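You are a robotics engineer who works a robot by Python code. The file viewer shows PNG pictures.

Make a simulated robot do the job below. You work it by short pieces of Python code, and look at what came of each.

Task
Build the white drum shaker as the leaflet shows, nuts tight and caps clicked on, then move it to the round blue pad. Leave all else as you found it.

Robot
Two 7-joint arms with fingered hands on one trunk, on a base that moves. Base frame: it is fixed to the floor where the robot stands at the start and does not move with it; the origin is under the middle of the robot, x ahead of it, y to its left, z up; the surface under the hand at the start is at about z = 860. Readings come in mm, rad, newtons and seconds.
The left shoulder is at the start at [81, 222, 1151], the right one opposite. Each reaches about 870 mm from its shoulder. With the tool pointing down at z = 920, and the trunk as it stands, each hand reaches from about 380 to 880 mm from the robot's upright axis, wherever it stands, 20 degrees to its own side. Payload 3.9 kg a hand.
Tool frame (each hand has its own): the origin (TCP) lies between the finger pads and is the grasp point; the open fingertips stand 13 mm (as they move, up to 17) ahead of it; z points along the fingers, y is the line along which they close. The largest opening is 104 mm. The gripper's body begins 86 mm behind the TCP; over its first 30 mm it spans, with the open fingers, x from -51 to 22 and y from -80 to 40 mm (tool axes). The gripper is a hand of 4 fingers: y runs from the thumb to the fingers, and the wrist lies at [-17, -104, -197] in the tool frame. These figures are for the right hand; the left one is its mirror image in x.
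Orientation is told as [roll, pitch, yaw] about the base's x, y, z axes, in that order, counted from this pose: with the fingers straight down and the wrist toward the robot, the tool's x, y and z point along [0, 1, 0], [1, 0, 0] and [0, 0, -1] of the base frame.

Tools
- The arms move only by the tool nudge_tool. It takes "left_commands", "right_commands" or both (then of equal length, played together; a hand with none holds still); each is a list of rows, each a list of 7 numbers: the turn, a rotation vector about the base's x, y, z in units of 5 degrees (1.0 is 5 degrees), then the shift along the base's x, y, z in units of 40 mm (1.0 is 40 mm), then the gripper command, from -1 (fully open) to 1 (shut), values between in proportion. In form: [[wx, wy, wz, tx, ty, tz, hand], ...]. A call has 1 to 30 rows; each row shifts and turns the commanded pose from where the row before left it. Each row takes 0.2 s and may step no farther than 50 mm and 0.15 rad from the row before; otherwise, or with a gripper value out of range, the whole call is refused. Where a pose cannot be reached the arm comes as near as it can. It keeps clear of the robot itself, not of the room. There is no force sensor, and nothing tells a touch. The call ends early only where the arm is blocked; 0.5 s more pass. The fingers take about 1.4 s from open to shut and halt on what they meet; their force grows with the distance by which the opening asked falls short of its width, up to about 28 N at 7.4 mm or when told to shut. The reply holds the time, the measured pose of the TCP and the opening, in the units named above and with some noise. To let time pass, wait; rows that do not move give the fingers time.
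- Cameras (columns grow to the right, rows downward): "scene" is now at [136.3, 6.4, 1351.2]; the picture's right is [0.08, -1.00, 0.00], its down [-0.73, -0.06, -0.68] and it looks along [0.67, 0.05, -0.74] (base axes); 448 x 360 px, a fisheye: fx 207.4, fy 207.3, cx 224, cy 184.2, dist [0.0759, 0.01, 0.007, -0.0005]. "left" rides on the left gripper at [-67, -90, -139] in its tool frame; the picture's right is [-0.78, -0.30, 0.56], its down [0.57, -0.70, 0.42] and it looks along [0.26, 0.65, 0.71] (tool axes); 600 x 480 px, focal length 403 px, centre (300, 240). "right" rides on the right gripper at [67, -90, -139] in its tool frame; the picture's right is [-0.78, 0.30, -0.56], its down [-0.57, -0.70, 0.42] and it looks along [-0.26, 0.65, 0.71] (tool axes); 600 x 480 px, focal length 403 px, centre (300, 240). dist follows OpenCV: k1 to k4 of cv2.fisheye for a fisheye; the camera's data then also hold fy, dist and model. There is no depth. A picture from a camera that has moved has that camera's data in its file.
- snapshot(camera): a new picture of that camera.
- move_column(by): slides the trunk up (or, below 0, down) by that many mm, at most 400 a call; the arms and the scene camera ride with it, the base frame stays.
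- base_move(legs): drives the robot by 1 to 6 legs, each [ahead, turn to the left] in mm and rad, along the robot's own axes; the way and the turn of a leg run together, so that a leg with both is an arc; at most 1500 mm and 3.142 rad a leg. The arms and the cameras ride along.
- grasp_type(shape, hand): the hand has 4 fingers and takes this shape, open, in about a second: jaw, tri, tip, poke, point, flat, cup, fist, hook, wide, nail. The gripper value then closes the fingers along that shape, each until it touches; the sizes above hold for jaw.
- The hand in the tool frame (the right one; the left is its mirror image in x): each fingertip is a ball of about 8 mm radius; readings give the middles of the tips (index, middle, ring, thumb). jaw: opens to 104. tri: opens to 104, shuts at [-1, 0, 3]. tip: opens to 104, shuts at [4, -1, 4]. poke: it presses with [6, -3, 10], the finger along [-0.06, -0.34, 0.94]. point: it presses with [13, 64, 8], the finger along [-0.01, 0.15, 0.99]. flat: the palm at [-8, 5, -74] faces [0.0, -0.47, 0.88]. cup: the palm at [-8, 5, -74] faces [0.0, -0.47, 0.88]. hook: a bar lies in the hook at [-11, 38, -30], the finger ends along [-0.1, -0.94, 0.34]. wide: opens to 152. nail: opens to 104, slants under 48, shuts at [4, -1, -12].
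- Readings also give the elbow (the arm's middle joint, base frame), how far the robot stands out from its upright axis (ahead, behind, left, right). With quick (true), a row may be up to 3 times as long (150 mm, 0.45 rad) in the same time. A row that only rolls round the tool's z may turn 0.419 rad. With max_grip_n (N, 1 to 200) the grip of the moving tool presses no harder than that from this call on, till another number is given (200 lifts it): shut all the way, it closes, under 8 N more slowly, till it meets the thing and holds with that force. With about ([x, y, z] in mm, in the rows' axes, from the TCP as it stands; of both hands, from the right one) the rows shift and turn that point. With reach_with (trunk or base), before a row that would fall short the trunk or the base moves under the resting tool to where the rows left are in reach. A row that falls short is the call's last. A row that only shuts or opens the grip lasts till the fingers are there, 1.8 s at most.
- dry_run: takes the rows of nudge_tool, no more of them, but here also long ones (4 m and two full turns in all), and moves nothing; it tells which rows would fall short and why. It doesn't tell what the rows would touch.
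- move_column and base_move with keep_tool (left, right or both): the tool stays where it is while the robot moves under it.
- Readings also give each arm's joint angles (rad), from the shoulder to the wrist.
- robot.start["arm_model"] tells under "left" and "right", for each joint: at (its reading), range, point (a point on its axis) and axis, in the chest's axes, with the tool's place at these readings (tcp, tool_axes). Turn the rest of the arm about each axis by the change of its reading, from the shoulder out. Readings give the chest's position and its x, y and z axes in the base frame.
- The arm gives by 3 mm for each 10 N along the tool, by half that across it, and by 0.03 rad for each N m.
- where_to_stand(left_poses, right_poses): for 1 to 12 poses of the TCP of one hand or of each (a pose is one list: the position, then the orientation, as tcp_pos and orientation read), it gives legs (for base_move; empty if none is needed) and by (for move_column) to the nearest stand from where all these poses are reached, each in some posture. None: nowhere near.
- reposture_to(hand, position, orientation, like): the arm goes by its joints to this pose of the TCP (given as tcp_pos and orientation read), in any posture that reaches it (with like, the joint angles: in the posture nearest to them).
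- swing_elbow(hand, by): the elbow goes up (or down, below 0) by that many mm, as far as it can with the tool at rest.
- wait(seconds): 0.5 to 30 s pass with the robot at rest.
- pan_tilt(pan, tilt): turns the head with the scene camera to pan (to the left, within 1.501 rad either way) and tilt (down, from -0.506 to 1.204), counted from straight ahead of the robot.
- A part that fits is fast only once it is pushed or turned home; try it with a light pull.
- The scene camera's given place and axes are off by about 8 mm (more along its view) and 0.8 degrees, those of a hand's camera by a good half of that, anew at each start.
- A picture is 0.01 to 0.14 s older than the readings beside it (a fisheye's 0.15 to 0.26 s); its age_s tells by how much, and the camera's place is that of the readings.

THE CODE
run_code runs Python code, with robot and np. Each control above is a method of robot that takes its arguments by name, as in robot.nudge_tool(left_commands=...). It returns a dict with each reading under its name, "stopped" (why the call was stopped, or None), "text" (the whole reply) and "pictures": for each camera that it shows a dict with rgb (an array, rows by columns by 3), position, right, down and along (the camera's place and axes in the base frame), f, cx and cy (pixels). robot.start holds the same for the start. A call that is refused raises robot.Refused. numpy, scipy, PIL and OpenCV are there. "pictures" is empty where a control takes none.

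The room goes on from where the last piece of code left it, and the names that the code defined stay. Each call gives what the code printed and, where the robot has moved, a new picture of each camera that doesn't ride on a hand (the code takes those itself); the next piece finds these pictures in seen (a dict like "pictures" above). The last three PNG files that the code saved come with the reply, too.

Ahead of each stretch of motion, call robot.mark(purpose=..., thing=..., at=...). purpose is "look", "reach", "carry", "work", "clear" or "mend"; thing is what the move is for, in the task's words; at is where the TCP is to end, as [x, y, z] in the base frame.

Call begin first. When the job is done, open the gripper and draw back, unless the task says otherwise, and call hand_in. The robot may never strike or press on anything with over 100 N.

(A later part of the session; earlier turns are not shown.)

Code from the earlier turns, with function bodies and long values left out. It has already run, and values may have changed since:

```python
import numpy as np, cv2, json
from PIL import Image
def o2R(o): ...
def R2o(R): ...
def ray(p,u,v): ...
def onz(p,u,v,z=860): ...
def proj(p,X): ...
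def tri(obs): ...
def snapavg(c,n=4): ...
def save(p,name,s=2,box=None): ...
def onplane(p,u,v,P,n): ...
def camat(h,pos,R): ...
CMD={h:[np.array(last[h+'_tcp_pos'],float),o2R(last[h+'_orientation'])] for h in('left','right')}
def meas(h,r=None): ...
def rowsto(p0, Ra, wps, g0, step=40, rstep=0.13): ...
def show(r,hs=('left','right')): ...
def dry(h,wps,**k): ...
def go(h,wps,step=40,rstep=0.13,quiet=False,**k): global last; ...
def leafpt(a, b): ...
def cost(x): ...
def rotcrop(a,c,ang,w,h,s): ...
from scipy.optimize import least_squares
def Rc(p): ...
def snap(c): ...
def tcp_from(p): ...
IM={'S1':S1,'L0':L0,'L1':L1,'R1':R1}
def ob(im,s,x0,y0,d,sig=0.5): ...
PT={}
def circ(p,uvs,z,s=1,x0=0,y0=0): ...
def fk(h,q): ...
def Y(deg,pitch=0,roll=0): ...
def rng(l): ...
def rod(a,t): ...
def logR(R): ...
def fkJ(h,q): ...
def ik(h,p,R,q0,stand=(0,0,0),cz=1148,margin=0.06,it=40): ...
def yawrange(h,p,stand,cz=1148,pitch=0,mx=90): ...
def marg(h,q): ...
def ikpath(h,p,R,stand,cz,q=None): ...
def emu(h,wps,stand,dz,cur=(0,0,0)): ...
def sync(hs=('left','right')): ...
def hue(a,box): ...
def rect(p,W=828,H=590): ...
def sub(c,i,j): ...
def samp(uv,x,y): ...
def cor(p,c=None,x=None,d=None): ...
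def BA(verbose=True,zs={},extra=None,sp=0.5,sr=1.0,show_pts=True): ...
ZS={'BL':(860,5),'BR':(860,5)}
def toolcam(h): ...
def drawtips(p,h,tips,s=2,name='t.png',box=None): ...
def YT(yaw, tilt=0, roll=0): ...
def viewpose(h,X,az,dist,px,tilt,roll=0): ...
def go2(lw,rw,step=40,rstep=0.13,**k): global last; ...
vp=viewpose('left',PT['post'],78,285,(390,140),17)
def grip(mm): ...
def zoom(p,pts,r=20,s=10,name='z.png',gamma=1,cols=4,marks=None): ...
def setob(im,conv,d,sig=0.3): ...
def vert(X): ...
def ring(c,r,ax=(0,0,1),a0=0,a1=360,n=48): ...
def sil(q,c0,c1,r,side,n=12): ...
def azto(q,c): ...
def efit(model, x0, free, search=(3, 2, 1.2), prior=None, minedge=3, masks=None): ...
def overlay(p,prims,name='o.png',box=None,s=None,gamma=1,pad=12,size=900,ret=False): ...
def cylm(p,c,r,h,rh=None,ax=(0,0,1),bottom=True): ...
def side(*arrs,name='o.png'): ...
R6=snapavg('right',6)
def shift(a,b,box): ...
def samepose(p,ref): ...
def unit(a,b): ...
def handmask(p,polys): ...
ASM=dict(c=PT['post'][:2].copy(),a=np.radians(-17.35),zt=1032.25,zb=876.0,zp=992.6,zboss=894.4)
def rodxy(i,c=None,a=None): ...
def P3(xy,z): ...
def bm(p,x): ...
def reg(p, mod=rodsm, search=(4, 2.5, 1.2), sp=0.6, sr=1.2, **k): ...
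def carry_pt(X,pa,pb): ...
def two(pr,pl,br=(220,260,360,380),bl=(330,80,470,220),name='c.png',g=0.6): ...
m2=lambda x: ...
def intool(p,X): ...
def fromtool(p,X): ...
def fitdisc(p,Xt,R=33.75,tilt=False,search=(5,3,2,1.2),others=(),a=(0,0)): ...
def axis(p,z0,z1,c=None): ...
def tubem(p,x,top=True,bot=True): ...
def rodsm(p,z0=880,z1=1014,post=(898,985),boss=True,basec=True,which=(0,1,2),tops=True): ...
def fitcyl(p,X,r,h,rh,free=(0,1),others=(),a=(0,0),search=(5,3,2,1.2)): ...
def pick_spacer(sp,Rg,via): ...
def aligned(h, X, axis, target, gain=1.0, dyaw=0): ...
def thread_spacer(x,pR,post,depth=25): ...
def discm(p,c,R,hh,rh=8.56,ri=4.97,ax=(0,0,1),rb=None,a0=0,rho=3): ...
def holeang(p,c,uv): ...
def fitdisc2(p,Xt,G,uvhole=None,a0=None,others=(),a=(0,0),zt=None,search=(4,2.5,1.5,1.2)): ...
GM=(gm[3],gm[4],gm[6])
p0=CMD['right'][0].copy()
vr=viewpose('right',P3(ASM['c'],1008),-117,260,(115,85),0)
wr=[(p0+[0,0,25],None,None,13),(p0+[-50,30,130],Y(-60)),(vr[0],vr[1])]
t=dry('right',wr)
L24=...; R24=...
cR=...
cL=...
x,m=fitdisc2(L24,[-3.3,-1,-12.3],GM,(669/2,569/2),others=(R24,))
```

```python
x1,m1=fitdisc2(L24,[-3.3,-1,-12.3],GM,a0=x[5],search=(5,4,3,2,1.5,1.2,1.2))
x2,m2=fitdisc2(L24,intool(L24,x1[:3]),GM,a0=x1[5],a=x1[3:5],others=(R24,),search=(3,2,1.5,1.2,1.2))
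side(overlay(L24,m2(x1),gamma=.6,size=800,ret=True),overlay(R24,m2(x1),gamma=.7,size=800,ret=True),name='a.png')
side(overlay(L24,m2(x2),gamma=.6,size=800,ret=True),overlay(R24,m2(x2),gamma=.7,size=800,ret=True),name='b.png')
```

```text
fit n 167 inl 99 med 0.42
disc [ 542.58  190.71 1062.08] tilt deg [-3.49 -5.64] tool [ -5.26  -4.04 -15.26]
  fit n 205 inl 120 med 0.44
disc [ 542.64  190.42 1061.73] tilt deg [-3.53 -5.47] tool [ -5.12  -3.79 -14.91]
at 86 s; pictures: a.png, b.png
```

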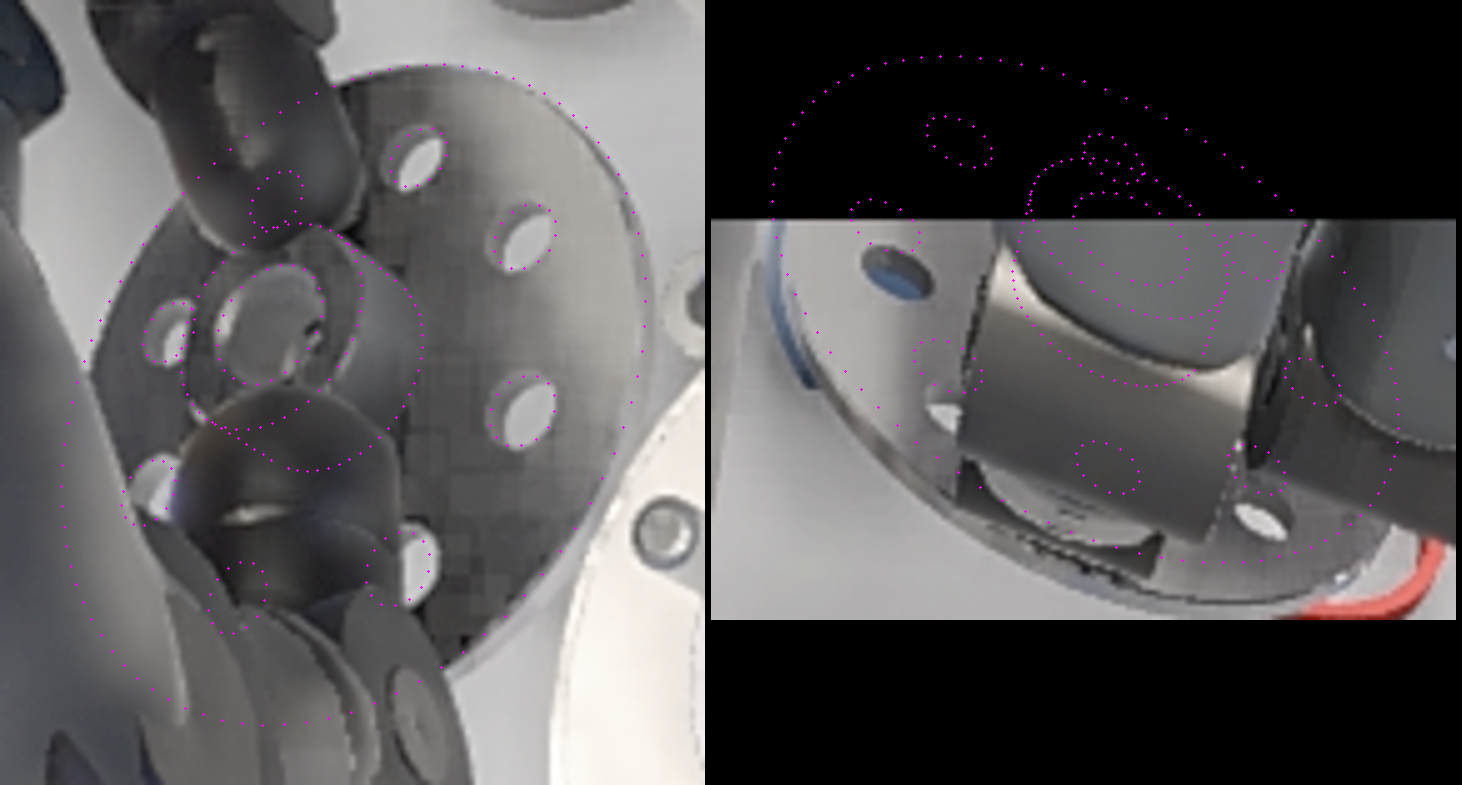

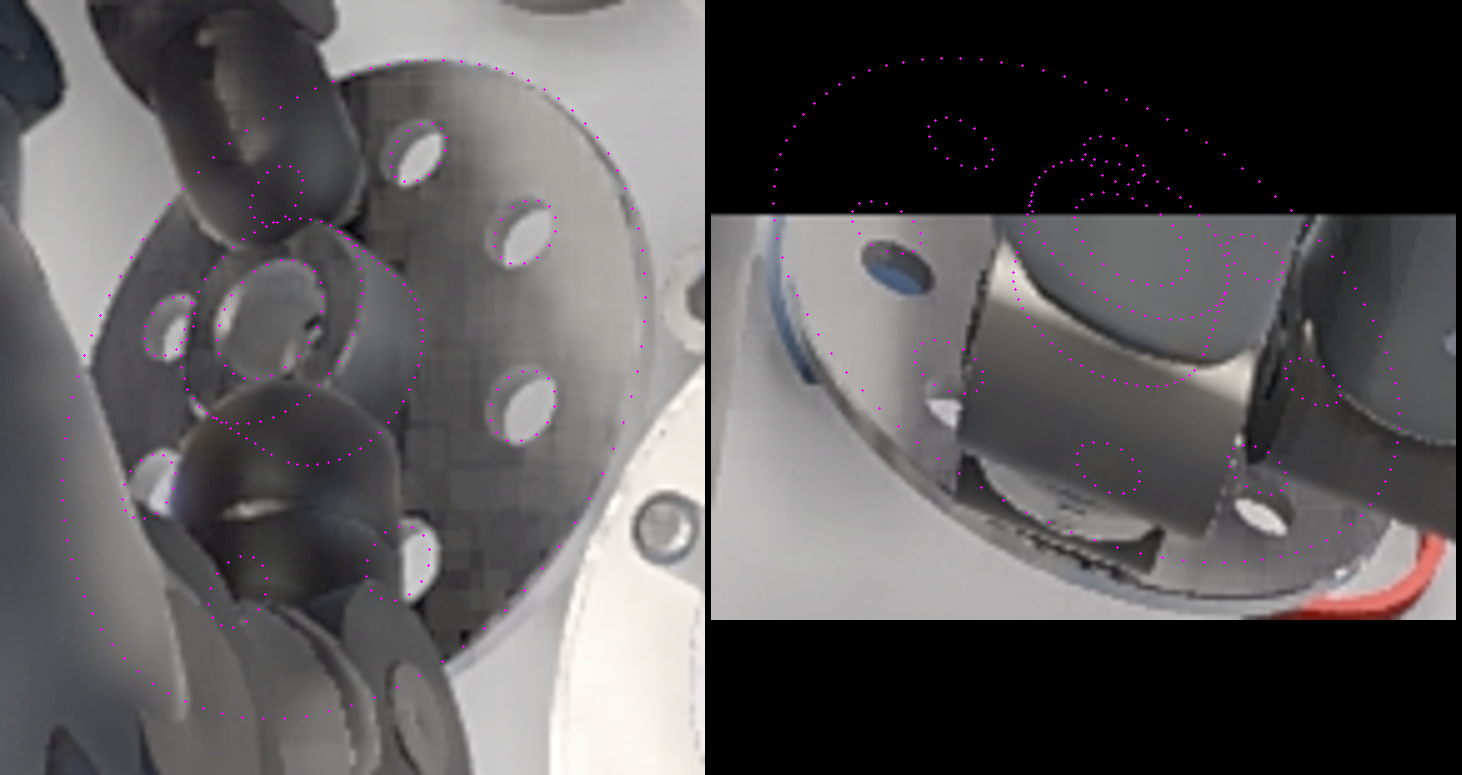

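```python
cL=zoom(L24,[(305,310)],r=64,s=9,name='a.png',gamma=.55);cR=zoom(R24,[(128,50)],r=68,s=9,name='b.png',gamma=.7)
```

```text
a.png [(241, 246)] tile 1152
b.png [(60, -18)] tile 1224
at 86 s; pictures: a.png, b.png
```

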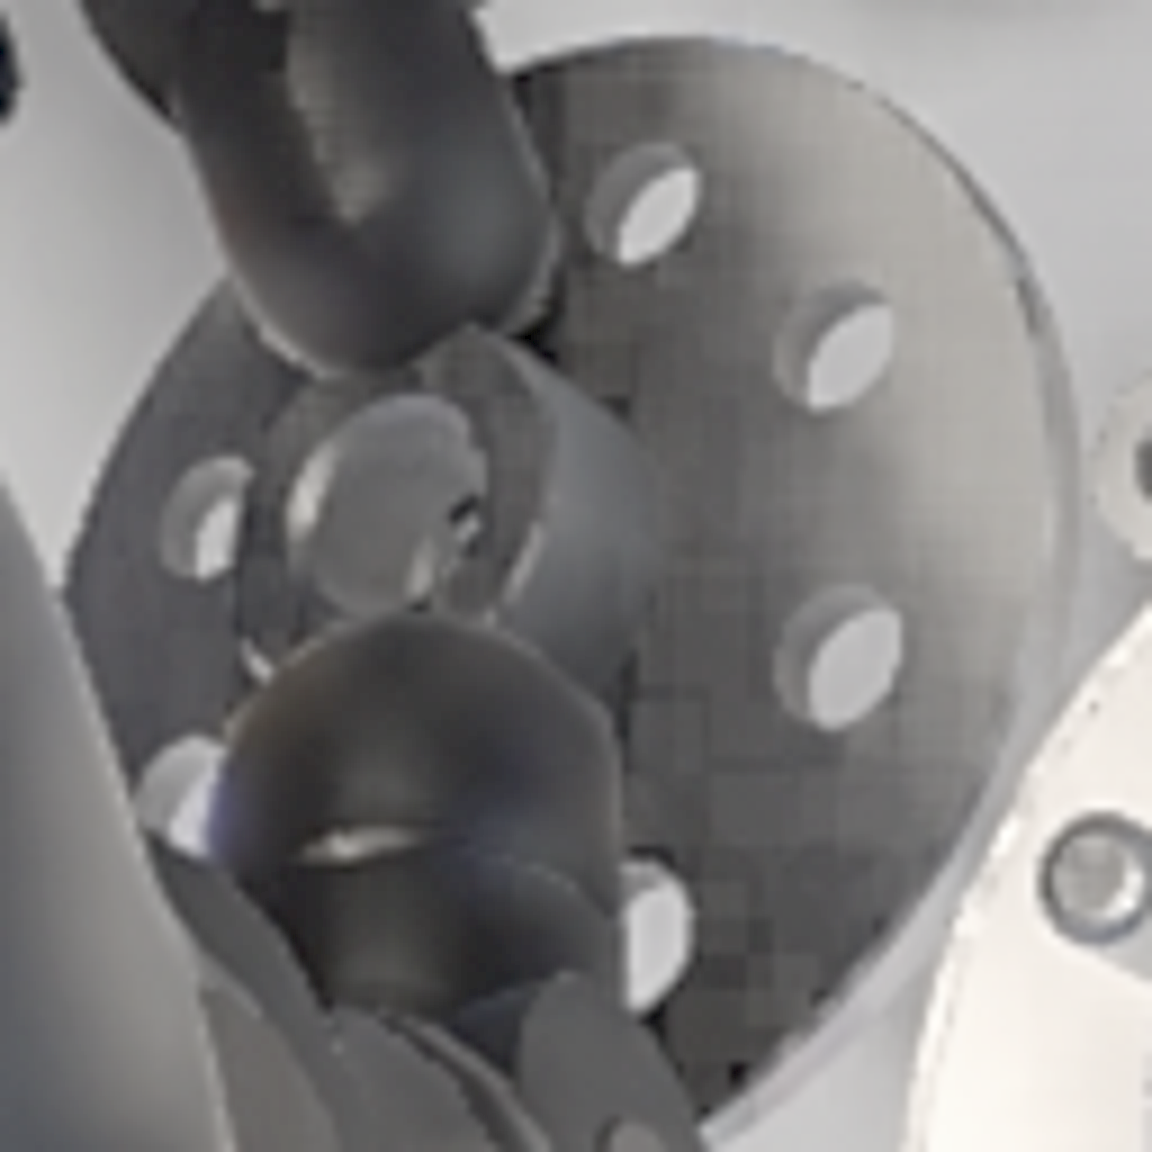

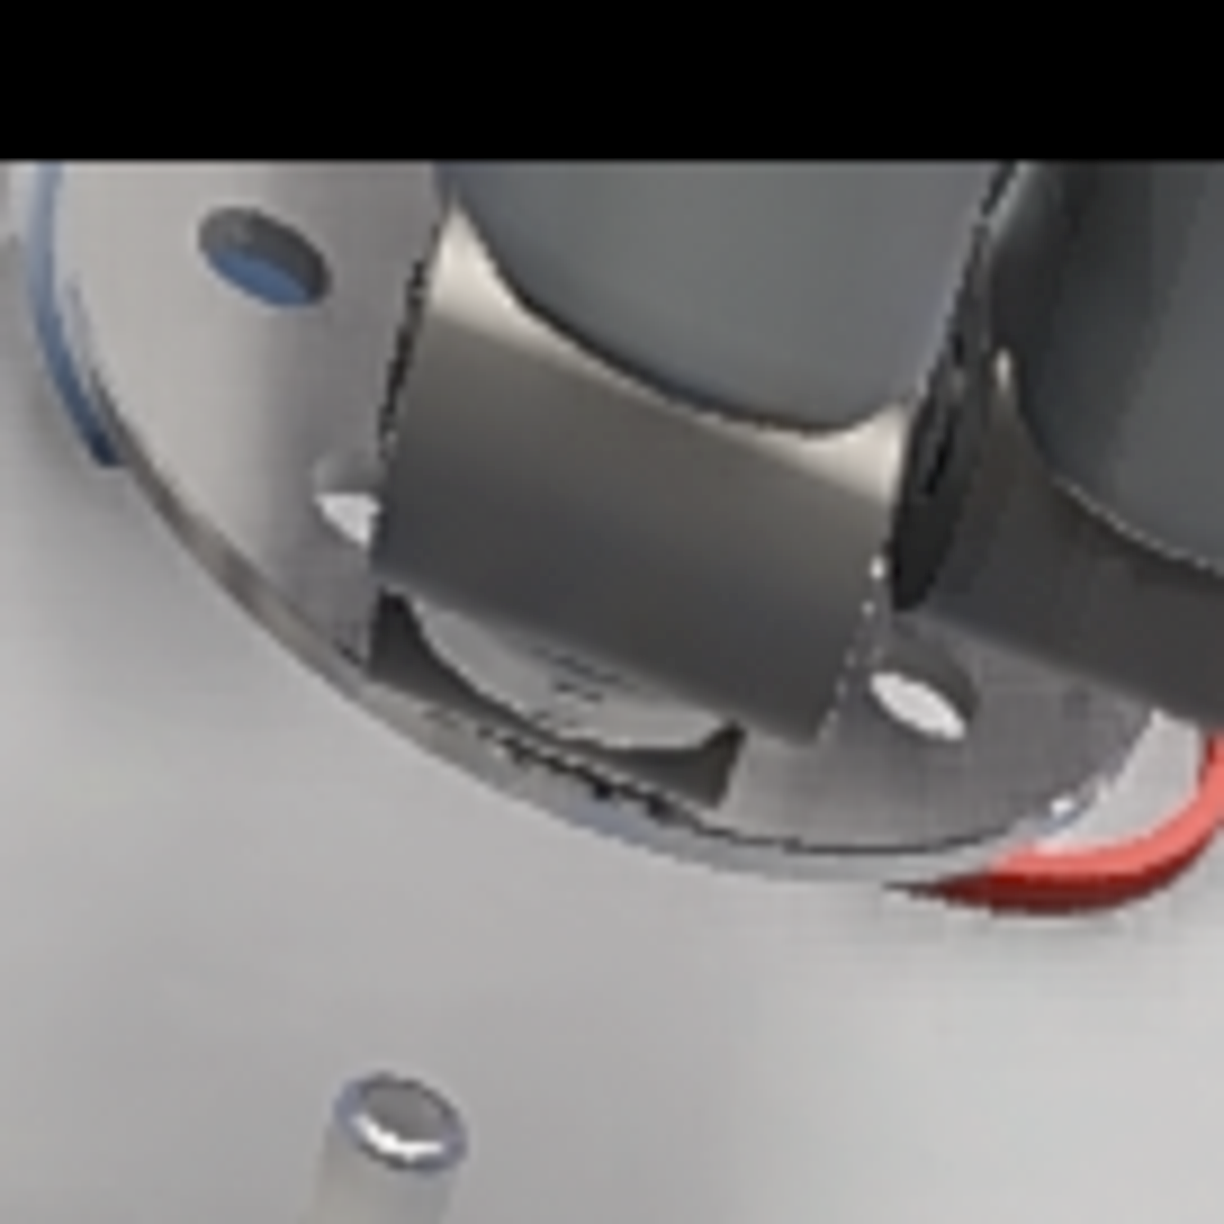

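```python
def curve_d(q,P,uv):
    U=proj(q,P);uv=np.array(uv);i=np.argmin(((U-uv)**2).sum(1));t=U[(i+1)%len(U)]-U[i-1];t/=np.linalg.norm(t);return (uv-U[i])@np.array([-t[1],t[0]])
def clickdisc(x0,G,views,hh=8.5):
    def f(x):
        a=unit(x[3],x[4]);c=x[:3];H=ring(c-hh*a,G[1],a,x[5],x[5]+360,8)[0];rim=ring(c-hh*a,G[0],a,n=360)[0];r=[]
        for p,conv,d in views:
            q=cor(p);U=proj(q,H)
            for xy in d.get('holes',[]):uv=np.array(conv(*xy));r+=list(U[np.argmin(((U-uv)**2).sum(1))]-uv)
            if 'hub' in d:r+=list(proj(q,c)[0]-conv(*d['hub']))
            for xy in d.get('rim',[]):r.append(curve_d(q,rim,conv(*xy)))
        return np.array(r)
    s=least_squares(f,x0,x_scale=[1,1,1,.02,.02,2]);x=s.x;print('rms %.2f'%np.sqrt(np.mean(s.fun**2)),x[:3],np.degrees(x[3:5]),'tool',intool(views[0][0],x[:3]));return x
vL=(L24,cL,dict(holes=[(644,204),(835,345),(838,657),(217,517)],hub=(388,506),rim=[(520,70),(680,35),(860,92),(1000,240),(1056,480),(990,760),(860,965),(745,1085),(150,375),(85,525)]))
vR=(R24,cR,dict(holes=[(264,256),(920,690)],rim=[(57,220),(100,385),(240,565),(700,833),(860,850),(1020,820),(1130,740)]))
xa=clickdisc(x,GM,[vL]);xb=clickdisc(xa,GM,[vL,vR])
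print('underside',xb[:3]-11.3*unit(*xb[3:5]),ASM['c'])
```

```text
rms 0.32 [ 543.49  188.47 1058.78] [-1.96 -4.29] tool [ -3.74  -2.16 -11.97]
rms 0.32 [ 543.45  188.62 1059.01] [-2.02 -4.42] tool [ -3.82  -2.28 -12.19]
underside [ 543.85  189.49 1047.75] [542.59 189.91]
at 86 s; pictures: none, as the robot has not moved
```

```python
def carry_model(x,pa,pb):
    a,b=cor(pa),cor(pb);D=Rc(b)@Rc(a).T;ax=D@unit(x[3],x[4]);y=np.array(x,float);y[:3]=b['position']+D@(x[:3]-a['position']);y[3:5]=ax[:2]/ax[2]
    if len(x)>5:y[5]=x[5]+np.degrees(np.arctan2(D[1,0],D[0,0]))
    return y
def dmod(p,x,G):return discm(p,x[:3],G[0],8.5,ax=unit(x[3],x[4]),rb=G[1],a0=x[5],rho=G[2])
robot.mark(purpose='carry',thing='middle disc',at=[546,187,975])
ax=unit(*xb[3:5]);p1,Q1=aligned('left',xb[:3]-11.3*ax,ax,P3(ASM['c'],996),0.9)
r=go('left',[(p1,Q1,None,13)])
L25=snapavg('left',3);R25=snapavg('right',3);reg(L25,post=(942,960));samepose(R25,R24);print(shift(R24,R25,(0,200,170,330)))
y=carry_model(xb,L24,L25);u=y[:3]-11.3*unit(*y[3:5]);print(y,np.degrees(y[3:5]),'underside',u,'e',ASM['c']-u[:2])
side(overlay(L25,dmod(L25,y,GM)+axis(L25,975,1008),gamma=.6,size=800,ret=True),overlay(R25,dmod(R25,y,GM)+axis(R25,950,1008),gamma=.7,size=900,ret=True))
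```

```text
left pos [543.9 185.7 993.8] ori [-0.009, -0.074, -1.864] open 12.5 err [-0.6  -2.44 -1.51] rerr 0.004
  reg left [-1.25 -0.49 -0.42 -0.35  3.92 -0.48] n 166 inl 134
[-0.27 -0.09]
[ 542.54  189.43 1006.98   -0.     -0.01   29.36] [-0.13 -0.54] underside [542.56 189.54 995.68] e [0.03 0.37]
at 88 s; pictures: scene, o.png
```

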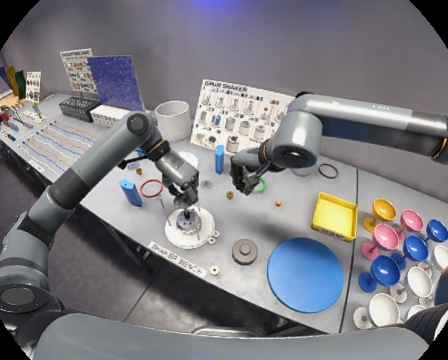

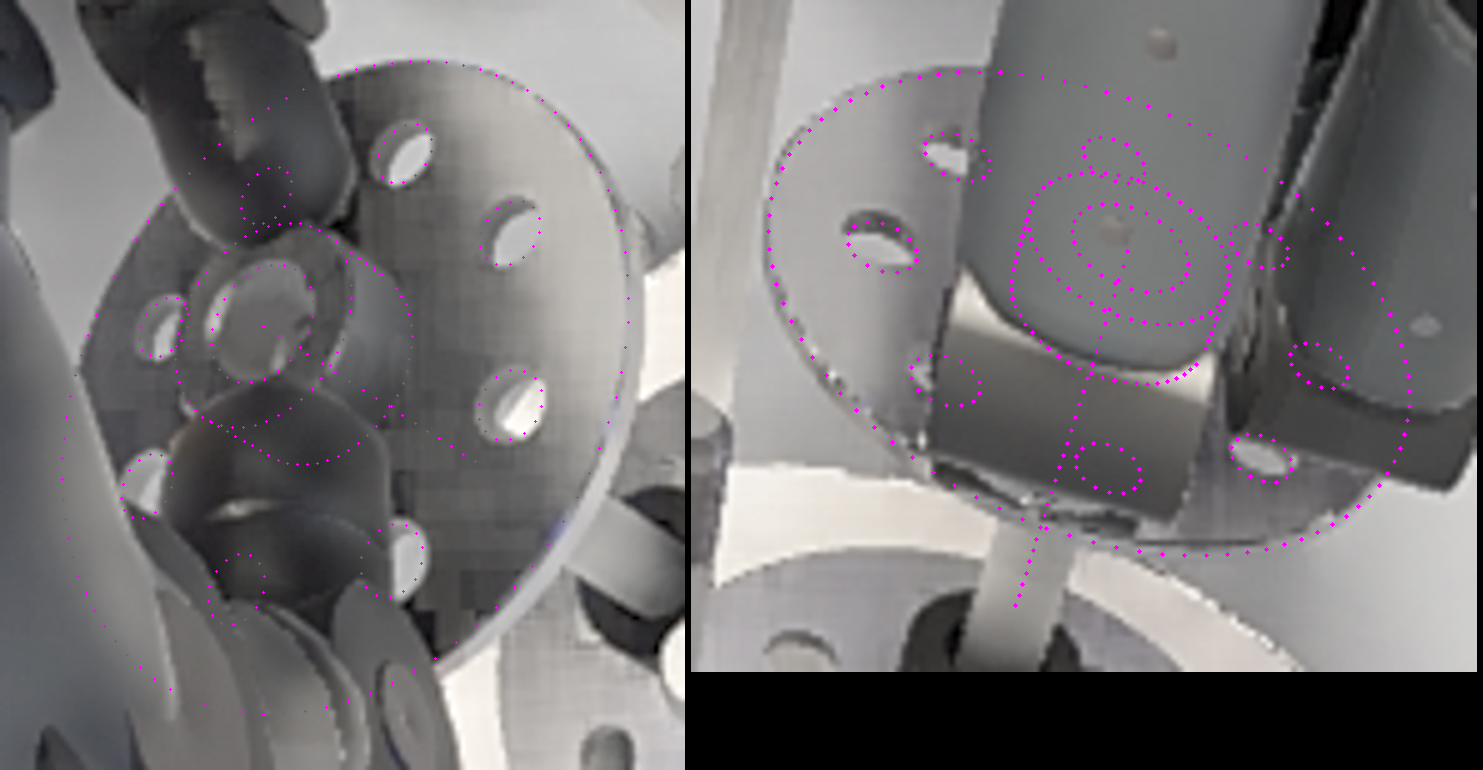

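```python
p0=CMD['left'][0].copy()
r=go('left',[(p0+[0,0,-8],None,None,2.7),(p0+[0,0,-19],None,None,4)])
two(snapavg('right',2),snapavg('left',2),(20,20,200,200),(210,220,410,420))
```

```text
left pos [545.3 186.9 973.4] ori [-0.011, -0.072, -1.864] open 12.5 err [ 0.8  -1.24 -2.91] rerr 0.005
at 89 s; pictures: scene, c.png
```

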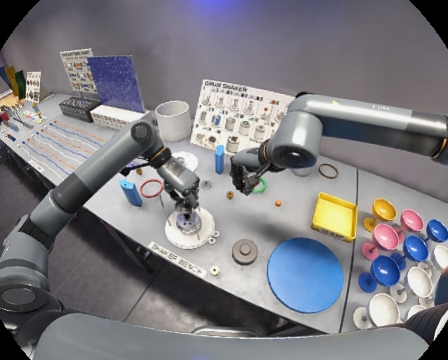

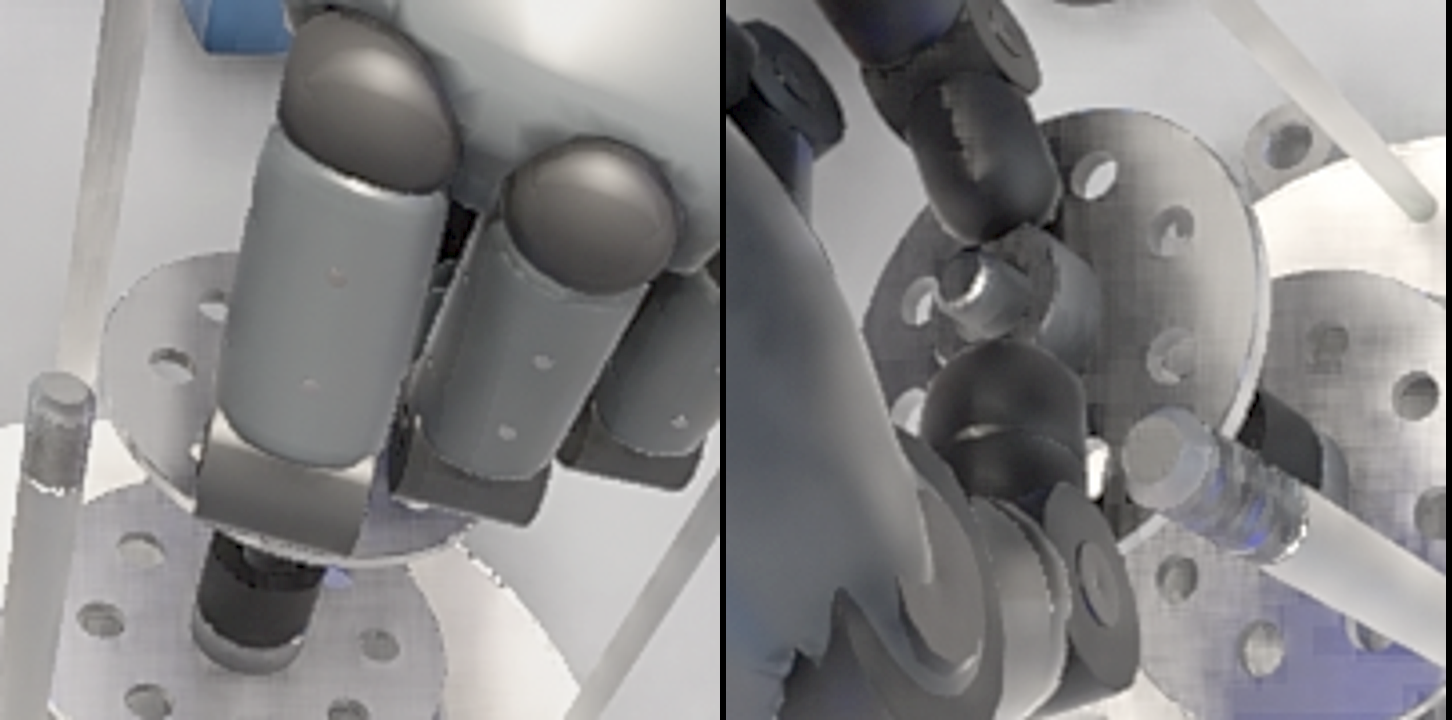

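```python
p0=CMD['left'][0].copy()
robot.mark(purpose='clear',thing='middle disc',at=[p0[0],p0[1],1050])
r=go('left',[(None,None,grip(25)),(p0+[0,0,20],None,None,10),([p0[0],p0[1],1052],None,None,28)],quiet=True)
dS=PT['dS'];Rg=Y(-100);tg=P3(dS[:2],900)-Rg@np.array([-4.3,-1.5,0])+[0,1,1.5]
w=[((660,182,1050),Rg,grip(29)),(tg+[-8,0,55],None),(tg,None,None,28)]
t=dry('left',w+[(tg-[0,0,42],None)]);print(t)
if t.startswith('every'):
    robot.mark(purpose='reach',thing='small disc',at=[tg[0],tg[1],859])
    r=go('left',w);L26=snapavg('left',3);R26=snapavg('right',2);save(R26,'r.png',2)
    m=lambda x:discm(L26,x[:3],x[3],8.5)
    xs=efit(m,[*dS[:2],873.2,21.8],[0,1,3],search=(6,4,2,1.2));print(xs,intool(L26,xs[:3]),tcp_from(L26)[0]);overlay(L26,m(xs),pad=40)
```

```text
every row is in reach
left fingertips at the last pose, as now bent (base frame): [[726.0, 158.0, 869.0], [750.0, 177.0, 903.0], [769.0, 177.0, 911.0], [742.0, 196.0, 870.0]]
left pos [739.2 175.4 898.7] ori [-0.002, -0.002, -1.747] open 28.6 err [ 1.22 -0.77 -2.8 ] rerr 0.003
  fit n 162 inl 109 med 0.35
[733.11 177.2  873.2   21.75] [-6.42 -1.6  26.86] [739.19 174.56 900.05]
o.png (267, 246, 429, 417) 5
at 93 s; pictures: scene, r.png, o.png
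```

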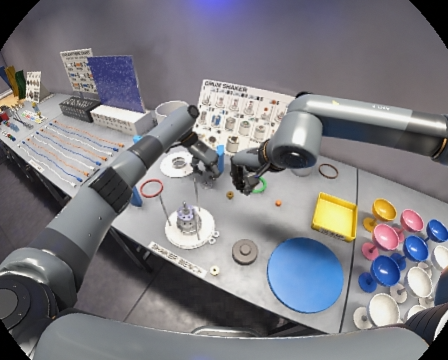

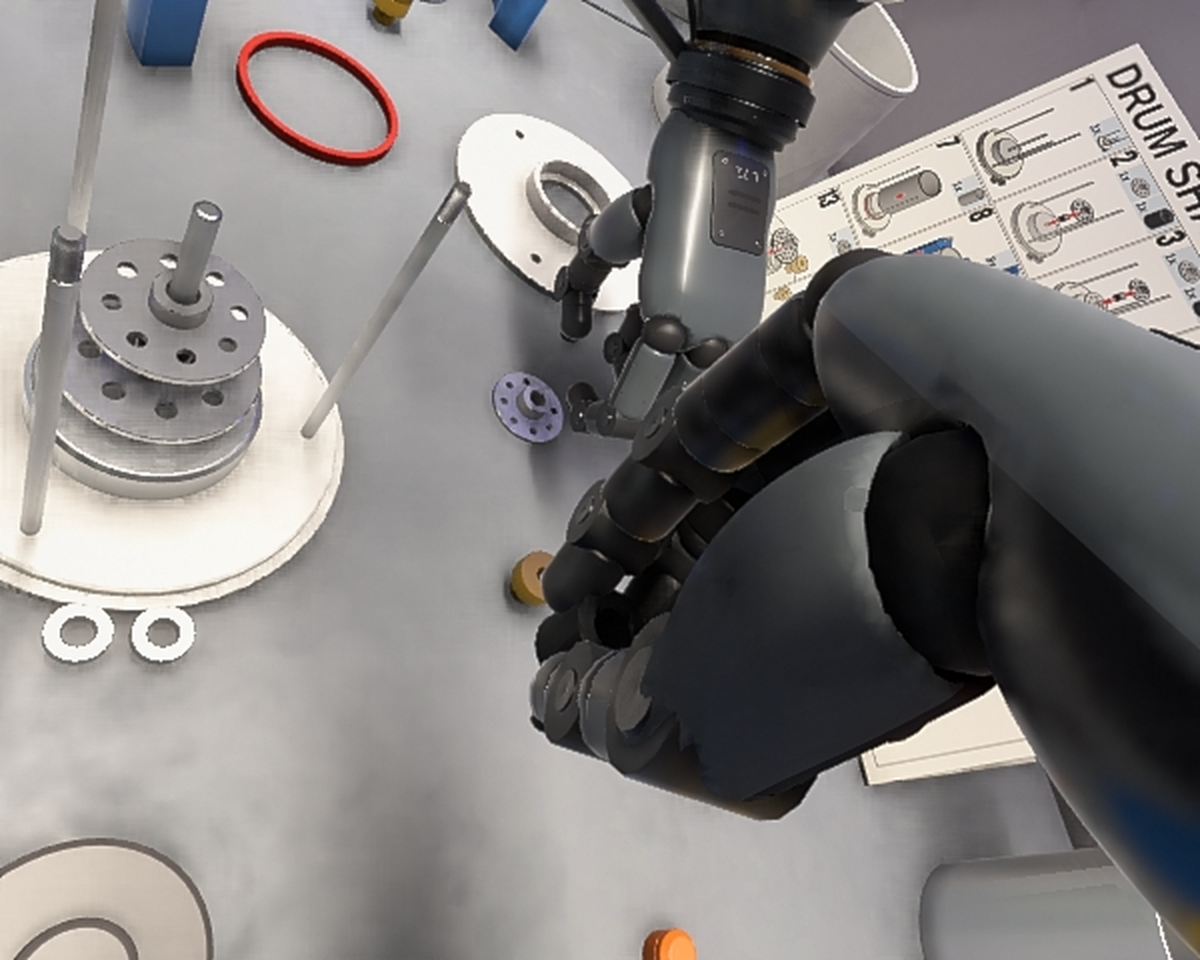

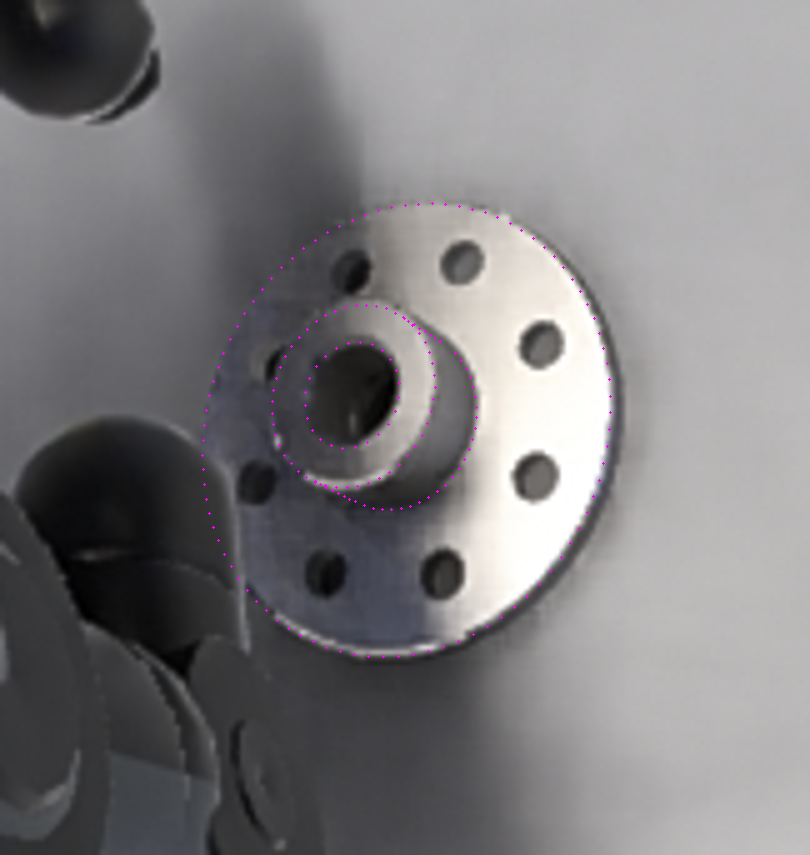

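```python
a0,rb=holeang(L26,xs[:3],(267+541/5,246+345/5))
m=lambda x:discm(L26,x[:3],x[3],8.5,rb=x[4],a0=x[5],rho=x[6])
gs=efit(m,[*xs[:3],21.75,rb,a0,2.1],[0,1,3,4,5,6],search=(2,1.2));GS=(gs[3],gs[4],gs[6]);print(gs)
p0,Rl=CMD['left'];d=Rl@np.array([-2.1,-0.1,0])
r=go('left',[(p0+d+[0,0,-24],None,grip(26),12),(p0+d+[0,0,-40.3],None,None,6)])
L27=snapavg('left',3);print(r['left_fingertips'],tcp_from(L27)[0])
x,m=fitdisc2(L27,[-4.3,-1.5,-14],GS,a0=gs[5]);overlay(L27,m(x),pad=40,gamma=.7)
```

```text
fit n 256 inl 198 med 0.19
[732.96 176.94 873.2   21.72  16.04  27.85   2.17]
left pos [736.9 175.4 858.7] ori [-0.002, 0.0, -1.747] open 25.3 err [ 0.97 -1.23 -2.5 ] rerr 0.003
[[-9.3, 19.2, -10.9], [11.1, -3.7, -44.5], [29.8, -6.8, -52.5], [-0.7, -22.1, -12.8]] [736.34 175.1  860.91]
  fit n 231 inl 151 med 0.31
disc [732.53 177.85 874.45] tilt deg [ 0.6  -0.48] tool [ -4.24  -2.02 -13.55]
o.png (214, 217, 382, 401) 4
at 95 s; pictures: scene, o.png
```

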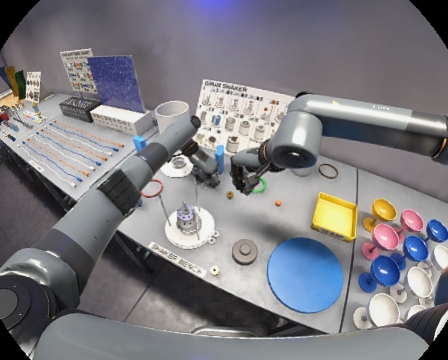

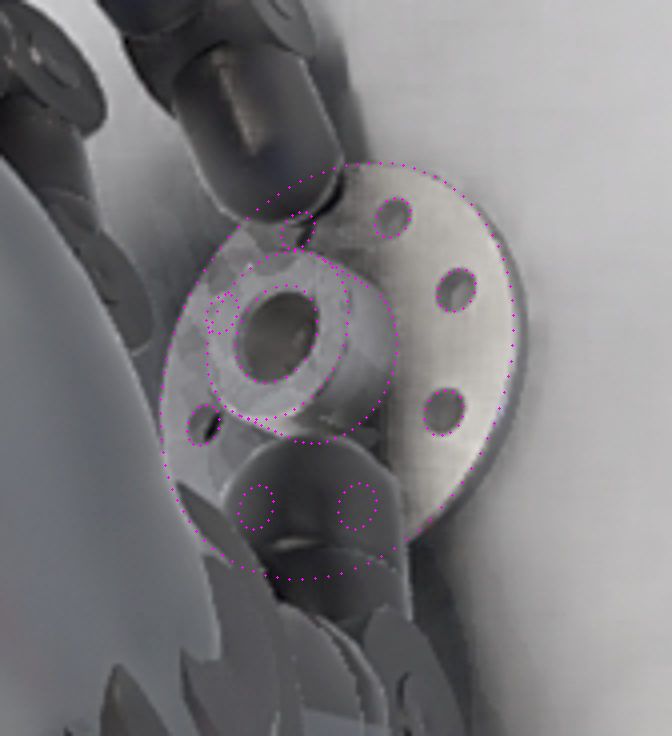

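```python
p0=CMD['left'][0].copy()
r=go('left',[(p0+[0,0,-0.9],None),(None,None,1.0)],max_grip_n=5)
robot.mark(purpose='carry',thing='small disc',at=[639,307,1024])
r=go('left',[(CMD['left'][0]+[0,0,12],None,None,6)])
L28=snapavg('left',3);print(r['left_fingertips'])
x,m=fitdisc2(L28,[-4.3,-2,-13],GS,a0=x[5]);overlay(L28,m(x),pad=40,gamma=.7,name='a.png');xS=x.copy()
if intool(L28,x[:3])[2]<-10:
    p0=CMD['left'][0].copy()
    r=go('left',[(p0+[0,0,30],None,None,15),(p0+[-20,30,115],None,None,30),(vp[0]+[0,0,2],vp[1],None,30)])
    robot.mark(purpose='carry',thing='black spacer',at=[543,190,985])
    Rp=Y(-18);tg=P3(ASM['c'],1050)-Rp@np.array([-1.2,0,0])
    r=go('right',[(tg+[4,-25,6],Rp),(tg,Rp,None,14)],max_grip_n=8)
    R29=snapavg('right',3);L29=snapavg('left',3);print(r['right_fingertips'],r['left_fingertips'])
    reg(R29,post=(955,985));reg(L29,post=(955,985));R29['mask']=R6['mask']
    x,m=fitcyl(R29,fromtool(R29,[-1.2,0,-4.0]),8.95,17,4.9,(0,1,2,3,4),(L29,))
    side(overlay(R29,m(x),gamma=.5,size=700,ret=True),overlay(L29,m(x),gamma=.5,size=700,ret=True));save(L29,'l.png',2)
```

```text
left pos [735.4 176.3 858.2] ori [0.0, 0.0, -1.747] open 15.1 err [-0.53 -0.33 -2.1 ] rerr 0.002
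left pos [735.6 176.3 870. ] ori [-0.002, 0.0, -1.746] open 11.6 err [-0.33 -0.33 -2.3 ] rerr 0.002
[[-8.7, 12.0, -10.7], [10.7, -3.0, -55.1], [30.3, -6.1, -63.2], [-0.1, -17.3, -13.1]]
  fit n 171 inl 116 med 0.30
disc [735.14 177.47 882.38] tilt deg [-0.69 -2.55] tool [ -2.82  -1.55 -11.71]
a.png (213, 221, 381, 403) 4
left pos [ 640.6  306.8 1023.8] ori [-0.007, -0.293, -1.717] open 11.6 err [ 1.32 -0.68 -2.84] rerr 0.008
right pos [ 542.9  190.8 1050.7] ori [0.0, -0.001, -0.312] open 8.7 err [-0.06 -0.25  0.7 ] rerr 0.002
[[8.0, 10.2, 4.5], [-10.9, 12.4, 3.5], [-29.8, -4.1, -64.3], [-1.4, -12.9, 2.5]] [[-7.5, 10.6, -11.6], [11.1, -2.5, -55.3], [29.7, -5.1, -62.9], [-1.3, -18.6, -12.3]]
  reg right [ 0.53 -0.13  0.44 -0.02 -0.04 -0.54] n 196 inl 177
  reg left [-0.4   0.95 -0.29  0.99  0.17 -0.08] n 181 inl 157
  fit n 107 inl 69 med 0.31
cyl [ 545.87  187.51 1054.39] tilt deg [ 3.41 -0.92] tool [-1.2   2.7  -2.24]
at 104 s; pictures: scene, a.png, o.png, l.png
```

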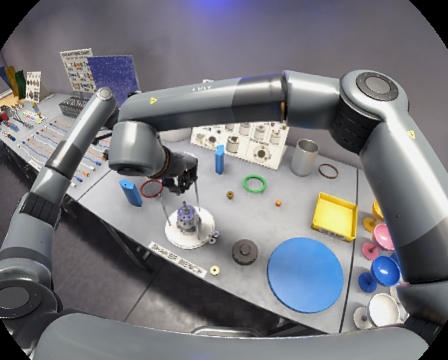

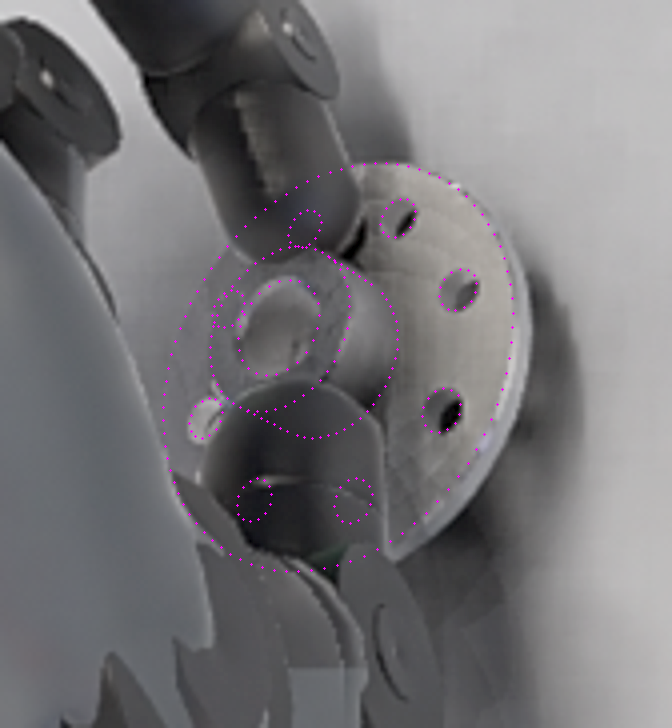

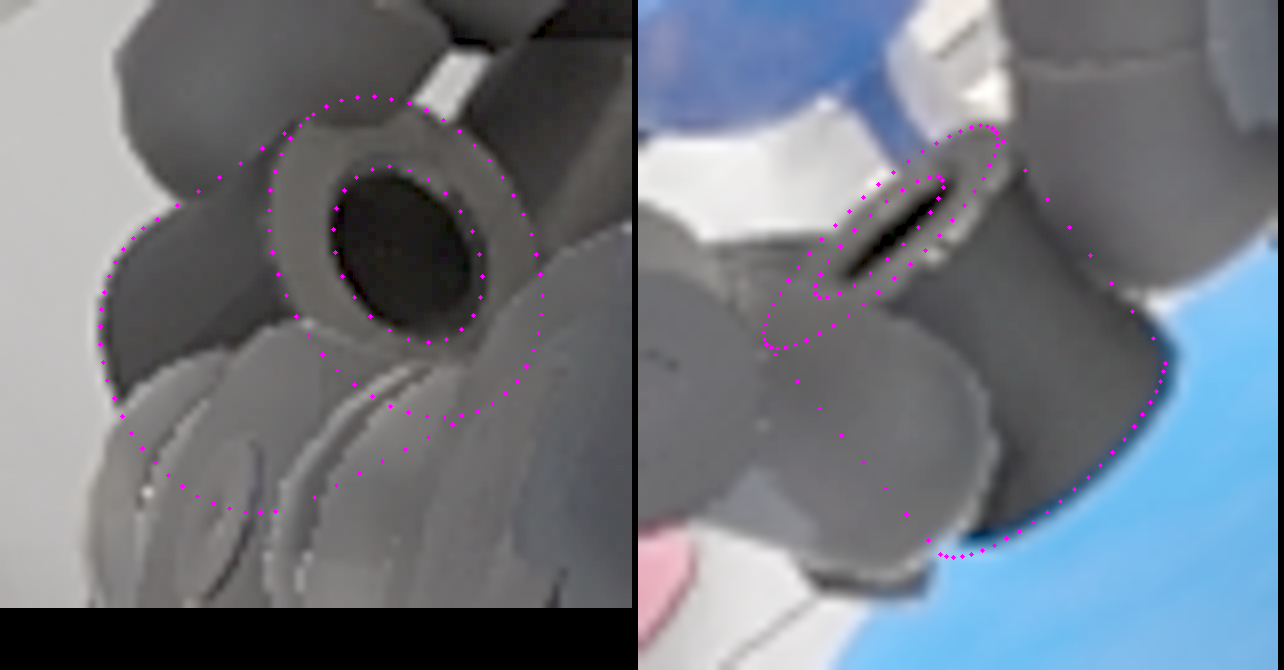

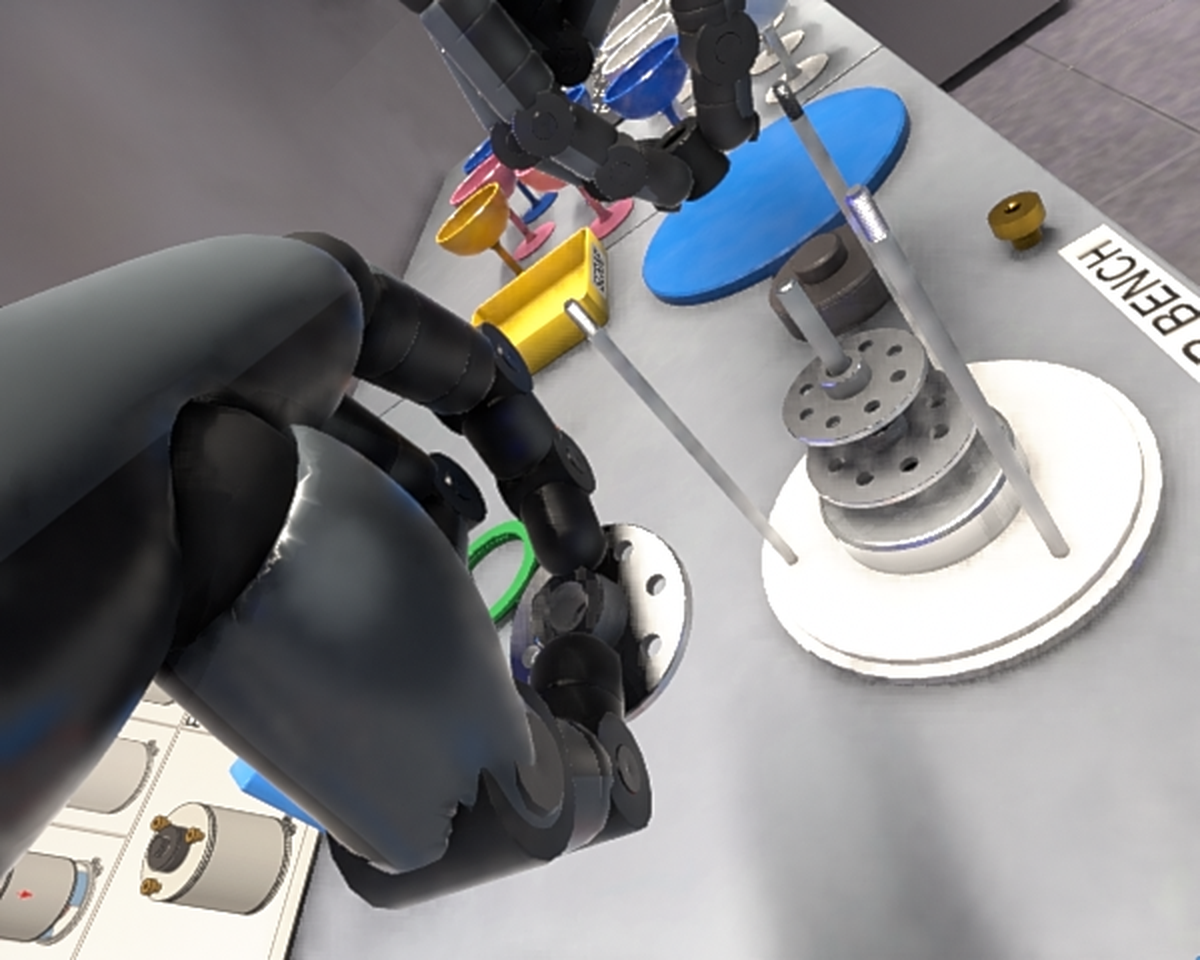

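```python
ca=zoom(R29,[(298,314)],r=40,s=10,name='a.png',gamma=.5);cb=zoom(L29,[(344,80)],r=28,s=14,name='b.png',gamma=.5)
a,b=[np.array(Image.open(n)) for n in('a.png','b.png')];side(a,b,name='a.png')
for dx in([-1,1,1],[-0.7,1.5,1.5]):
    x2,m=fitcyl(R29,x[:3]+dx,8.95,17,4.9,(0,1,2,3,4),(L29,),a=(0.04,-0.04),search=(2,1.5,1.2,1.2))
side(overlay(R29,m(x2),gamma=.5,size=700,ret=True),overlay(L29,m(x2),gamma=.5,size=700,ret=True))
```

```text
a.png [(258, 274)] tile 800
b.png [(316, 52)] tile 784
  fit n 111 inl 69 med 0.30
cyl [ 545.96  187.43 1054.27] tilt deg [ 3.31 -0.85] tool [-1.25  2.8  -2.12]
  fit n 99 inl 67 med 0.26
cyl [ 545.28  188.25 1055.71] tilt deg [ 3.24 -0.76] tool [-0.67  1.9  -3.56]
at 104 s; pictures: b.png, a.png, o.png
```

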